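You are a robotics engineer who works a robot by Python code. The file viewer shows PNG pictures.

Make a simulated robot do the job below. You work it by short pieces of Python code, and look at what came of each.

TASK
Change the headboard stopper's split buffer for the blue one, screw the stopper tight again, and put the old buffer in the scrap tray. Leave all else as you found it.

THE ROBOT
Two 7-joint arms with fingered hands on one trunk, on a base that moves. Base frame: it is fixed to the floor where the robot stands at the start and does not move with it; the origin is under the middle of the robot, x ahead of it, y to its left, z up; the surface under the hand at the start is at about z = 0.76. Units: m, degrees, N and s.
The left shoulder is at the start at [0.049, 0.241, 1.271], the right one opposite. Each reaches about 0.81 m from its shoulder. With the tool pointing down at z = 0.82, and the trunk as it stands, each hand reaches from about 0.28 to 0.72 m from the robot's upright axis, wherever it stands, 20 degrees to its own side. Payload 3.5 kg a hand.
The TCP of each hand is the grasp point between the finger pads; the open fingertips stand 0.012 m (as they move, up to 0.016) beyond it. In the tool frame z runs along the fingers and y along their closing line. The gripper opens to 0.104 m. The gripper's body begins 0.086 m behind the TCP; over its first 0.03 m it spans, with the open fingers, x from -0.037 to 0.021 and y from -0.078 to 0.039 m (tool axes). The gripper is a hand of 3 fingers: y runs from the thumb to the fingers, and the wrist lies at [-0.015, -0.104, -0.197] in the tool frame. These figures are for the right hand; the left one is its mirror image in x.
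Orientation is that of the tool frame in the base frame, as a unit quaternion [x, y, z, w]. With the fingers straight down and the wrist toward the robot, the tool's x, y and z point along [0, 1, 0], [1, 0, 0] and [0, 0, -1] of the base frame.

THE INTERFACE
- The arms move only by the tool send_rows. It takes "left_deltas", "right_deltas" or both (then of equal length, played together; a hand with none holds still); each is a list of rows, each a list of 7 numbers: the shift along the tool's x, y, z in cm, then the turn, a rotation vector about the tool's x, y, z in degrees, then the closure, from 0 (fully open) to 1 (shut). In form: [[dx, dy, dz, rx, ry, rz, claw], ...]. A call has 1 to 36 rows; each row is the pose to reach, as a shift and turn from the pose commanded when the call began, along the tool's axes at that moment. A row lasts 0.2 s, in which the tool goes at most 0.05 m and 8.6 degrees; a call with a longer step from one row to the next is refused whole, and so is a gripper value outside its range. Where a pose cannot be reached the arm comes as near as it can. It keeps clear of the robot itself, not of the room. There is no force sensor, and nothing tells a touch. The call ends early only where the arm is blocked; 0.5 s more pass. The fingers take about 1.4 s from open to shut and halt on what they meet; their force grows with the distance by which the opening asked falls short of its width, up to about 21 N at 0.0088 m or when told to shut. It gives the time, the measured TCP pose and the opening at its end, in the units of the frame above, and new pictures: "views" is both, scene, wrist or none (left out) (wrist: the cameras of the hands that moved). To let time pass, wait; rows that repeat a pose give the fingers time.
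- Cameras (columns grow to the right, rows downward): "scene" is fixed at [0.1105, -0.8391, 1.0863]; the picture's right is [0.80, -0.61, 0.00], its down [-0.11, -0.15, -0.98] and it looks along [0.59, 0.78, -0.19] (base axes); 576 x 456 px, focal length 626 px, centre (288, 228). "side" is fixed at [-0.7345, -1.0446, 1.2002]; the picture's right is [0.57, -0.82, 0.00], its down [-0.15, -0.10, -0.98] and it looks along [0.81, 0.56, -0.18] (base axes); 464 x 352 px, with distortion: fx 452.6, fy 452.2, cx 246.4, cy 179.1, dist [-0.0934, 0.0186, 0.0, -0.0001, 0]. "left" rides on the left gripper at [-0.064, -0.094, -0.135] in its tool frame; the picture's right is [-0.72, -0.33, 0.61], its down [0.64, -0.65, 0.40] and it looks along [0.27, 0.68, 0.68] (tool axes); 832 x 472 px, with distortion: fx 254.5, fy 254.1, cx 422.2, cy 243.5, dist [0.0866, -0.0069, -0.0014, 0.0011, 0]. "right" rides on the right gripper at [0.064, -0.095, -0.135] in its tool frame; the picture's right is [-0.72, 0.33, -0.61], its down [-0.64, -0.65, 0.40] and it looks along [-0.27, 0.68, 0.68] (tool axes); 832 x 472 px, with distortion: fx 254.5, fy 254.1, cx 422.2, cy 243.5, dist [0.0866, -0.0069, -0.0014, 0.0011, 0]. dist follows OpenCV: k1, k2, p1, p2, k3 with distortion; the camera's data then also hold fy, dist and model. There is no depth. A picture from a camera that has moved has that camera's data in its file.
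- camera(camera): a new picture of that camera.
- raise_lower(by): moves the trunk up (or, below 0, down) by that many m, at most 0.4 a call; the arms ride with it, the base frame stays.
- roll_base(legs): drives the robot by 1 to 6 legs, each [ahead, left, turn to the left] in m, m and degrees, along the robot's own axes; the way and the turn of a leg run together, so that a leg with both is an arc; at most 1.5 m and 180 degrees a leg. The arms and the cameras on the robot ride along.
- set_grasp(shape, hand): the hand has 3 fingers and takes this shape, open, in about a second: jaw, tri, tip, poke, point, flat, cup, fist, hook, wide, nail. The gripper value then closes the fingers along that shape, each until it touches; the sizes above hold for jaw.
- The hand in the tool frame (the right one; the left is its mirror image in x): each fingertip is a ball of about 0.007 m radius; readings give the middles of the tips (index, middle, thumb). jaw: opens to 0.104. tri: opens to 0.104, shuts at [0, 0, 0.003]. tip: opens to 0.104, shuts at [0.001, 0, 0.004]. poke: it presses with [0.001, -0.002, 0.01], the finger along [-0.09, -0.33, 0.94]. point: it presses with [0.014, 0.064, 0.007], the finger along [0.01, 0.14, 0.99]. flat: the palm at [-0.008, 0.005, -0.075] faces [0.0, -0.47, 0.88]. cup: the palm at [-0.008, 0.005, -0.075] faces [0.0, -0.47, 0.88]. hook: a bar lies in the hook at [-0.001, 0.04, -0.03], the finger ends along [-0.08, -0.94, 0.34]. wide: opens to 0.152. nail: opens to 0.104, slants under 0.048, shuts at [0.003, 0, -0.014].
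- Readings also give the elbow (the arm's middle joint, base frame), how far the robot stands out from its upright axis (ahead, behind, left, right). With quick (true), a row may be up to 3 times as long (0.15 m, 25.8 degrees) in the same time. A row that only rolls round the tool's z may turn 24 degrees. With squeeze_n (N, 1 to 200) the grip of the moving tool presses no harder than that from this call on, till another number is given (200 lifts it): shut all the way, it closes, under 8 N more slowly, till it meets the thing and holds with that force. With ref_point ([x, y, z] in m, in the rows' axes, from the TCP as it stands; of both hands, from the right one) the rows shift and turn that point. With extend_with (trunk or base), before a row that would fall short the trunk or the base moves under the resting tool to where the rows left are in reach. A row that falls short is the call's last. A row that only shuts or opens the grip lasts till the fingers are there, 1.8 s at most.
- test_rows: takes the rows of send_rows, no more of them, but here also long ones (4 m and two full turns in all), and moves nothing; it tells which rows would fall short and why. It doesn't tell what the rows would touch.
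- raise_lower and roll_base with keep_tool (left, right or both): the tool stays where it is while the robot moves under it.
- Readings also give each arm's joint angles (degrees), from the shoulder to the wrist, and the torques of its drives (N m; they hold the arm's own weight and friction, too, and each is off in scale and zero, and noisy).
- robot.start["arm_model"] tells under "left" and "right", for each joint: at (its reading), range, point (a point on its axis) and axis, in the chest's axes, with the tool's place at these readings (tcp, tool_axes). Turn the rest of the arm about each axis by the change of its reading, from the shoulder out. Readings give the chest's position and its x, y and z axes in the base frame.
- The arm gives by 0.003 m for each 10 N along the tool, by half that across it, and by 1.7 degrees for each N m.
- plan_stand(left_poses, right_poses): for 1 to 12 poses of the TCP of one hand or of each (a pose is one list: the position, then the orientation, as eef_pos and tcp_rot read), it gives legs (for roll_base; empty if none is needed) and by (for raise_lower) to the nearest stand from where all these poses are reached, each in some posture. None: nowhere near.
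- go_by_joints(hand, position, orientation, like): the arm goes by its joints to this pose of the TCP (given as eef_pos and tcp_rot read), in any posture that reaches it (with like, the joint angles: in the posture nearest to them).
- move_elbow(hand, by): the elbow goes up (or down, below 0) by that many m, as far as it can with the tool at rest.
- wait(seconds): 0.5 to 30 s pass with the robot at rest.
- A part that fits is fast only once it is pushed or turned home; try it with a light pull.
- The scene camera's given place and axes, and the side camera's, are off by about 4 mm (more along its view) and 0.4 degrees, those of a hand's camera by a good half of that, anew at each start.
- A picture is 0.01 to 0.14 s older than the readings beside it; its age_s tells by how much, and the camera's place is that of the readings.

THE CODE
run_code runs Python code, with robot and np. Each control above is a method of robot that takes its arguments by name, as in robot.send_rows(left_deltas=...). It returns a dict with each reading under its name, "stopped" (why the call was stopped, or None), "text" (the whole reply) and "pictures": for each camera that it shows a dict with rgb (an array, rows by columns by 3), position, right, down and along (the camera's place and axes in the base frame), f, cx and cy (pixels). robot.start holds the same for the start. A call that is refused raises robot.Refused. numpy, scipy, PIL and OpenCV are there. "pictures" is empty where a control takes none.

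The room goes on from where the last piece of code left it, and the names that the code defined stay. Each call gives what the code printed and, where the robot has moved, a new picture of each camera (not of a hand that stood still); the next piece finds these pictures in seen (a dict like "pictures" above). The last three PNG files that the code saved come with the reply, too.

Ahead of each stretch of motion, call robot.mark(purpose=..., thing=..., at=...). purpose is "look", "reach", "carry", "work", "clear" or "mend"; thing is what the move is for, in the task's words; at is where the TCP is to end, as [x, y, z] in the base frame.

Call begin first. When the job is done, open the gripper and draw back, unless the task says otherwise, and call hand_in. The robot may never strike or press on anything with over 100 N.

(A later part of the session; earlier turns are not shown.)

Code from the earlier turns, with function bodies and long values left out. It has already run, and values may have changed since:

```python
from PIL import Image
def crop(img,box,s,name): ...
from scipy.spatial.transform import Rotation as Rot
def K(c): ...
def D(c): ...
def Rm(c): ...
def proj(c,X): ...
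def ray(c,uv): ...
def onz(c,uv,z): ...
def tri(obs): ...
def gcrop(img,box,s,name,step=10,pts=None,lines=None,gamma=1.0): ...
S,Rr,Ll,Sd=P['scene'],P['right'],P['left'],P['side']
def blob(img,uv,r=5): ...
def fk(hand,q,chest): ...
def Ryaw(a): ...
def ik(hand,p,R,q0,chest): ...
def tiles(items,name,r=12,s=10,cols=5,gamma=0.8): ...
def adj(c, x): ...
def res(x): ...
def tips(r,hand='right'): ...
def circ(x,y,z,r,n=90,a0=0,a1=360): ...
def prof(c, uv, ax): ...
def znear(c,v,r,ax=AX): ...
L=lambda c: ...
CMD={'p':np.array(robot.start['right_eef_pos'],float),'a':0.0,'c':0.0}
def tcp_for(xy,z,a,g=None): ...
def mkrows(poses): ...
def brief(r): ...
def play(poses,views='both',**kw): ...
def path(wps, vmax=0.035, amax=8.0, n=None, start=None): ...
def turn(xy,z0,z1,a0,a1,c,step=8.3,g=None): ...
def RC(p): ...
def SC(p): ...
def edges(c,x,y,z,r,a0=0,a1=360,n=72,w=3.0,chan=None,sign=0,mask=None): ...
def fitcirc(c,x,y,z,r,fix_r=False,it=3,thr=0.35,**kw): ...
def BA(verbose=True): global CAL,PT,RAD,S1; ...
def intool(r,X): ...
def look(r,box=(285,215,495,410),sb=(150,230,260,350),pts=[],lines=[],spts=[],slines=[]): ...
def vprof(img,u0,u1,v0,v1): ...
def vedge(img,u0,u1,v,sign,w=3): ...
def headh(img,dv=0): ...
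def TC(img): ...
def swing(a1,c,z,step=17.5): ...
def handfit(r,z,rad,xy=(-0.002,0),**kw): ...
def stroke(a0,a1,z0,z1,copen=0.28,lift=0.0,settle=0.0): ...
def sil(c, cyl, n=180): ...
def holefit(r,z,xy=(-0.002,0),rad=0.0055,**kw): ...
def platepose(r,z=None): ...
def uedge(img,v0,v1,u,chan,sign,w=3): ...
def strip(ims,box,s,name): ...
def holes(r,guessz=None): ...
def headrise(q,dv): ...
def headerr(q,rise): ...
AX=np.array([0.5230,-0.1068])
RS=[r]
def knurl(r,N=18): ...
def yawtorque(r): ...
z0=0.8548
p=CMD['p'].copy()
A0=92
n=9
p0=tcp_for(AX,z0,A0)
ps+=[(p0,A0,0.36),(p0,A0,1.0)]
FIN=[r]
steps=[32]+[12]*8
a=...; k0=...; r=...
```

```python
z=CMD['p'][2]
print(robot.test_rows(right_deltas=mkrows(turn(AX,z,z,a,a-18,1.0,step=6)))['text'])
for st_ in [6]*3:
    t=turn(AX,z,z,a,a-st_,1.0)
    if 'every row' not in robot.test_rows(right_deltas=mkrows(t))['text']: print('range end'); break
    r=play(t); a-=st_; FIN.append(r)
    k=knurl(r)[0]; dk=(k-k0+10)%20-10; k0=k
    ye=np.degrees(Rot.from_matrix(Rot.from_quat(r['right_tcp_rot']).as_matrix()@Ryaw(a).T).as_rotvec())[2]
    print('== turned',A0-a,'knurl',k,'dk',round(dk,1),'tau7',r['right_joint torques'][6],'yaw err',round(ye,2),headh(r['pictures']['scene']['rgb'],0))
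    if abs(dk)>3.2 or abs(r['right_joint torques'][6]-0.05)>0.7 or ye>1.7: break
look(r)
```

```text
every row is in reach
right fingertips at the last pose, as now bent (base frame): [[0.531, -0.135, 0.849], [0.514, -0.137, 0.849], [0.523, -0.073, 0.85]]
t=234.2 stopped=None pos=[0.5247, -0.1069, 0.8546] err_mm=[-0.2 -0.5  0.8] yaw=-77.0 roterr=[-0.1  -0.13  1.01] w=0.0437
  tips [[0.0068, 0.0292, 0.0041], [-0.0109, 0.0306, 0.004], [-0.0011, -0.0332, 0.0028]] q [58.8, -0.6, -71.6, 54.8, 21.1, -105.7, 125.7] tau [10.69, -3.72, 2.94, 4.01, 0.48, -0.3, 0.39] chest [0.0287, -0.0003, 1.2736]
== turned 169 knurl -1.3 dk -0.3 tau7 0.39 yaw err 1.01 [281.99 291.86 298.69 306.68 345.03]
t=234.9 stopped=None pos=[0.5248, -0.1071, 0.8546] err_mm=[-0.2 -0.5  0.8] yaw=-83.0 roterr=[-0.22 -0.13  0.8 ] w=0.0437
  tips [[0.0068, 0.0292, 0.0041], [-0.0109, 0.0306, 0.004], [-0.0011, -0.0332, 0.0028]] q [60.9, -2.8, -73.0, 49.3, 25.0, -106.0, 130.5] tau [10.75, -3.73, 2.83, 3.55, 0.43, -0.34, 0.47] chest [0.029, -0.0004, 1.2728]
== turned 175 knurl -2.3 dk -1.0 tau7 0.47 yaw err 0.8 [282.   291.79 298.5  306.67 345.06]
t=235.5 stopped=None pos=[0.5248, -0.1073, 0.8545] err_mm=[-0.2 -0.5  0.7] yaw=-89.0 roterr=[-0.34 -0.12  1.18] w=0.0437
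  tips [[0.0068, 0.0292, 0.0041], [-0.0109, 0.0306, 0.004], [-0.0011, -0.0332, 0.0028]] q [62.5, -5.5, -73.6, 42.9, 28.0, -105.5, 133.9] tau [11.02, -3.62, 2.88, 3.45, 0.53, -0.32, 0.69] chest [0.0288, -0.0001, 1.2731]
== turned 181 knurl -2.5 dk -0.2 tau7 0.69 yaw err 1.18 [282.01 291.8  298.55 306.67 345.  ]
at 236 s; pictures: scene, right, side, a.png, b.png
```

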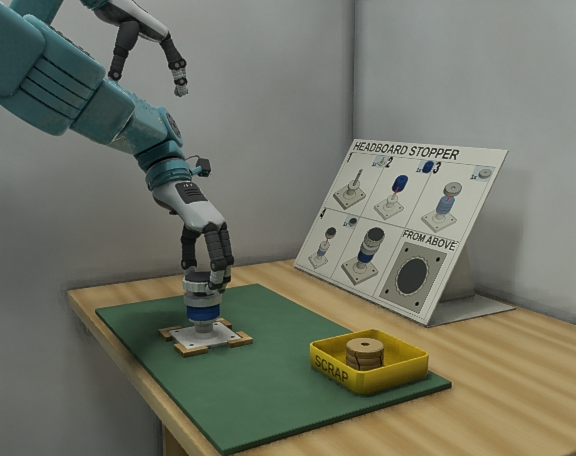

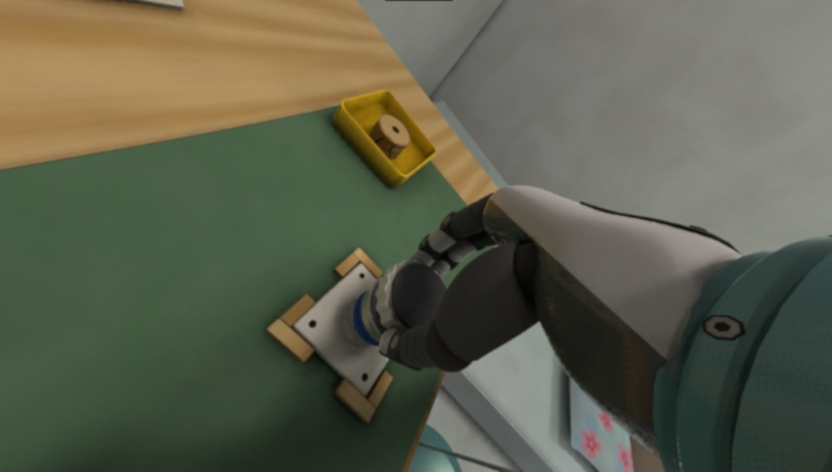

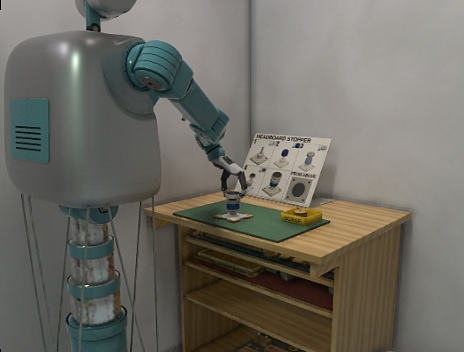

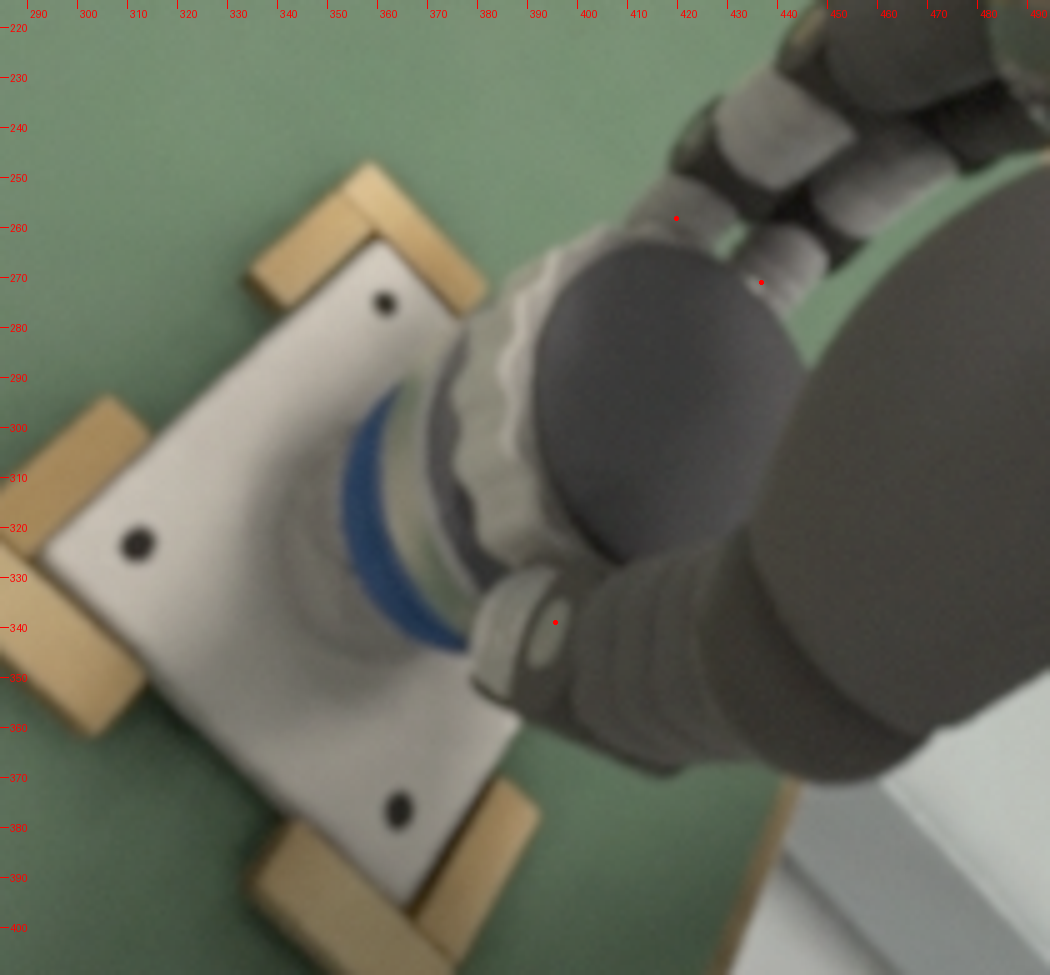

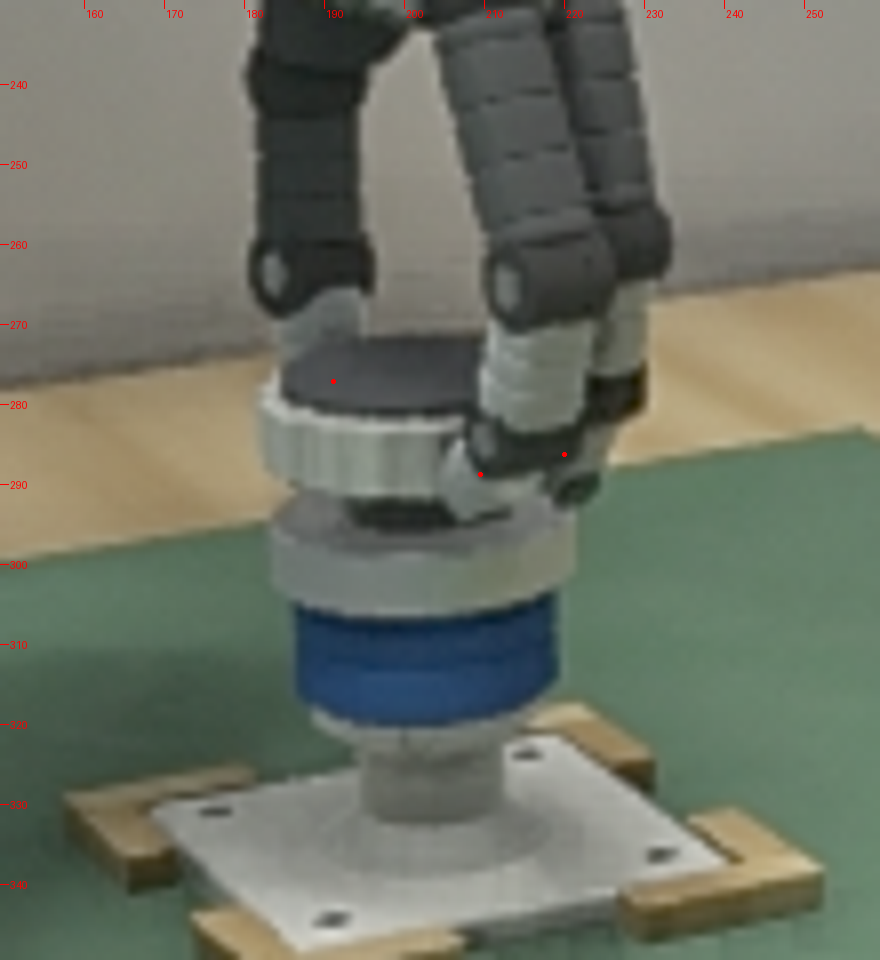

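```python
p=CMD['p'].copy(); end=np.array([0.465,-0.25,0.985])
robot.mark(purpose='clear',thing="stopper's head",at=[float(x) for x in end])
s0=(p,a,0.26)
ps=[s0]+path([(p+[0,-0.001,0.03],a+6,0.18),(np.array([0.505,-0.16,0.925]),-55,0.0),(end,-15,0.0)],vmax=0.03,start=s0)
print(np.array([[*q[0],q[1],q[2]] for q in ps])); t=robot.test_rows(right_deltas=mkrows(ps))['text']; assert 'every row' in t,t
r=play(ps); RE=r
im=r['pictures']['scene']['rgb']
print('start',headh(S['rgb']),'now',headh(im))
o=Image.new('RGB',(1500,760))
for i,a_ in enumerate((S['rgb'],im)):
    gcrop(a_,(150,260,257,365),7,'t.png',gamma=0.75); o.paste(Image.open('t.png'),(750*i,0))
o.save('a.png')
o=Image.new('RGB',(1400,500))
for i,a_ in enumerate((S['rgb'],im)):
    gcrop(a_,(295,310,435,410),5,'t.png',gamma=0.75); o.paste(Image.open('t.png'),(700*i,0))
o.save('b.png')
```

```text
[[  0.525   -0.1068   0.8538 -89.       0.26  ]
 [  0.525   -0.107    0.8699 -86.2905   0.2194]
 [  0.5245  -0.1097   0.891  -80.0371   0.1513]
 [  0.5203  -0.1211   0.9033 -72.6734   0.0855]
 [  0.5137  -0.1383   0.9128 -64.7495   0.0302]
 [  0.5065  -0.1562   0.9224 -56.8204   0.0013]
 [  0.5001  -0.1719   0.9336 -49.202    0.    ]
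 [  0.4931  -0.1882   0.945  -41.6016   0.    ]
 [  0.4857  -0.205    0.9563 -34.0011   0.    ]
 [  0.4778  -0.2225   0.9678 -26.4007   0.    ]
 [  0.4694  -0.2407   0.9792 -18.8002   0.    ]
 [  0.465   -0.25     0.985  -15.       0.    ]]
t=239.3 stopped=None pos=[0.4634, -0.2506, 0.9828] err_mm=[-1.6 -0.6 -2.2] yaw=-15.0 roterr=[-0.09 -0.07  0.05] w=0.1026
  tips [[0.0066, 0.058, 0.0035], [-0.011, 0.0593, 0.0043], [-0.0003, -0.0599, 0.0019]] q [73.5, 57.7, -84.5, 124.1, 36.7, -81.7, 85.5] tau [9.1, 2.78, 5.14, 2.39, -0.31, 0.11, -0.02] chest [0.0285, -0.0001, 1.2735]
start [281.93 291.88 298.56 306.7  345.03] now [282.   291.81 298.5  306.72 345.02]
at 239 s; pictures: scene, right, side, a.png, t.png, b.png
```

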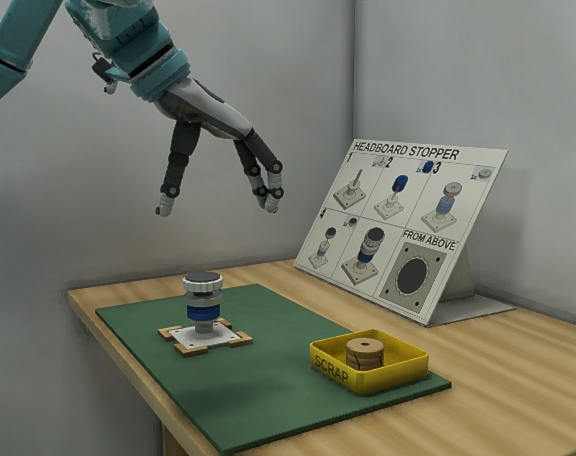

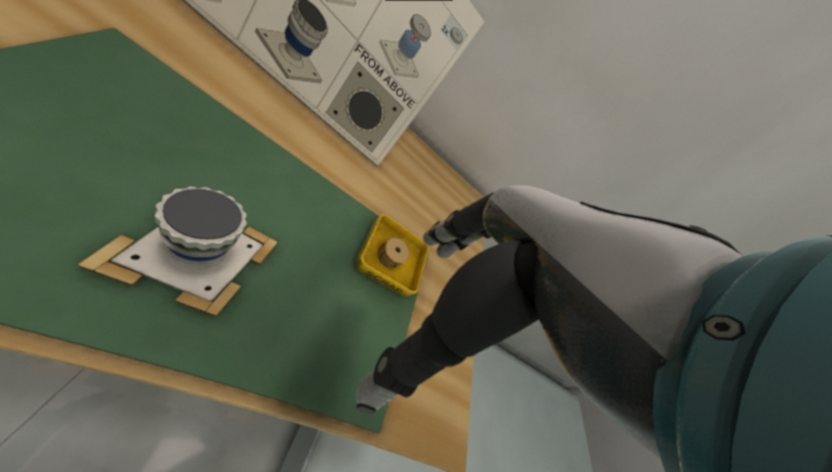

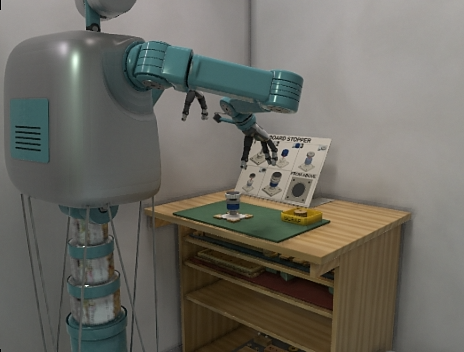

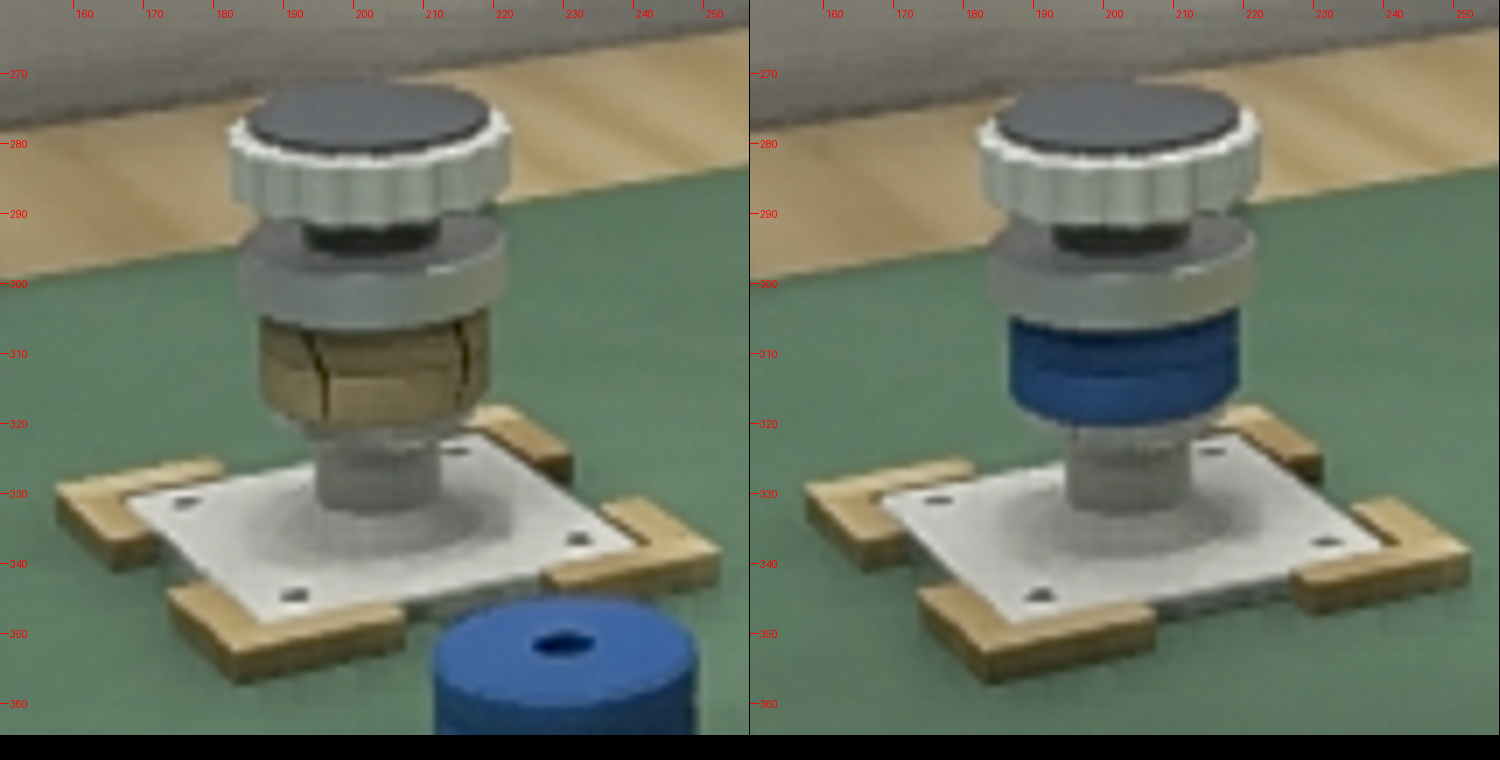

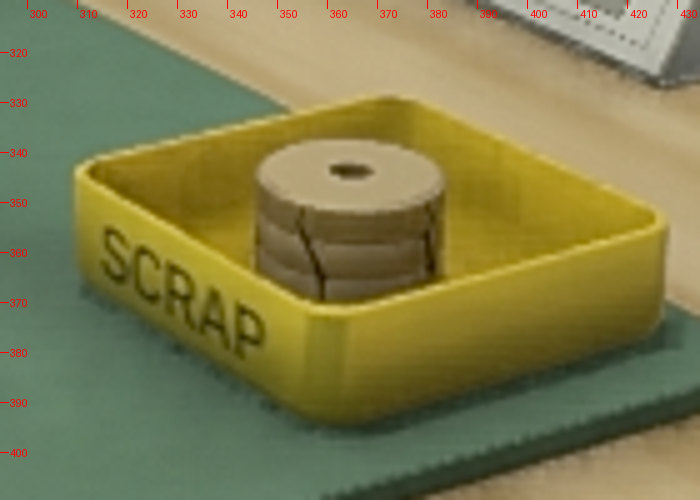

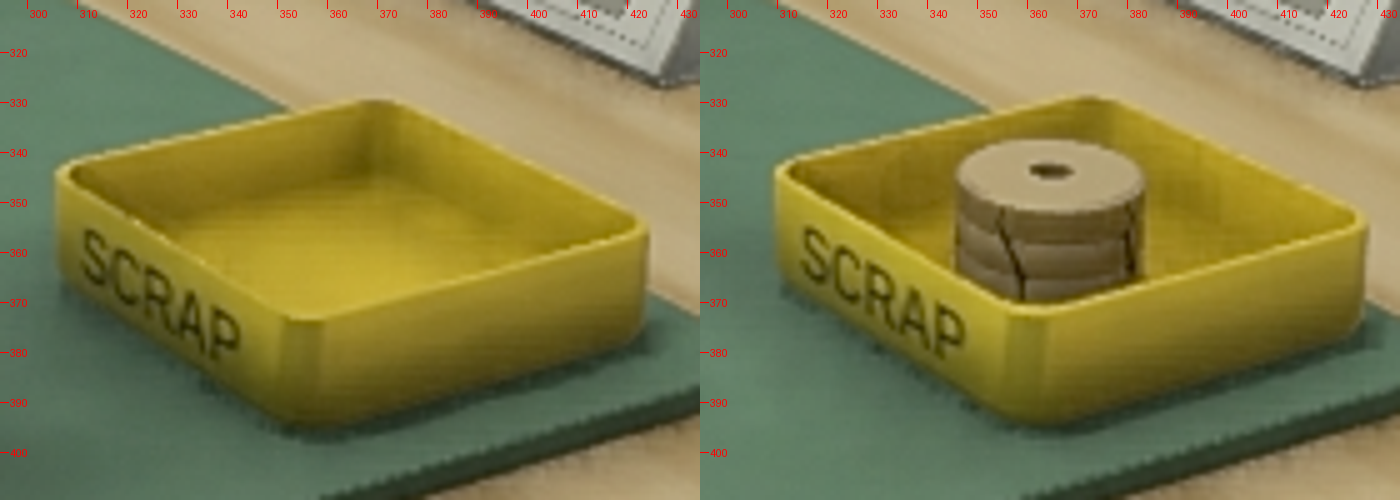

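Request:
hand_in()

```text
Handed in.
```

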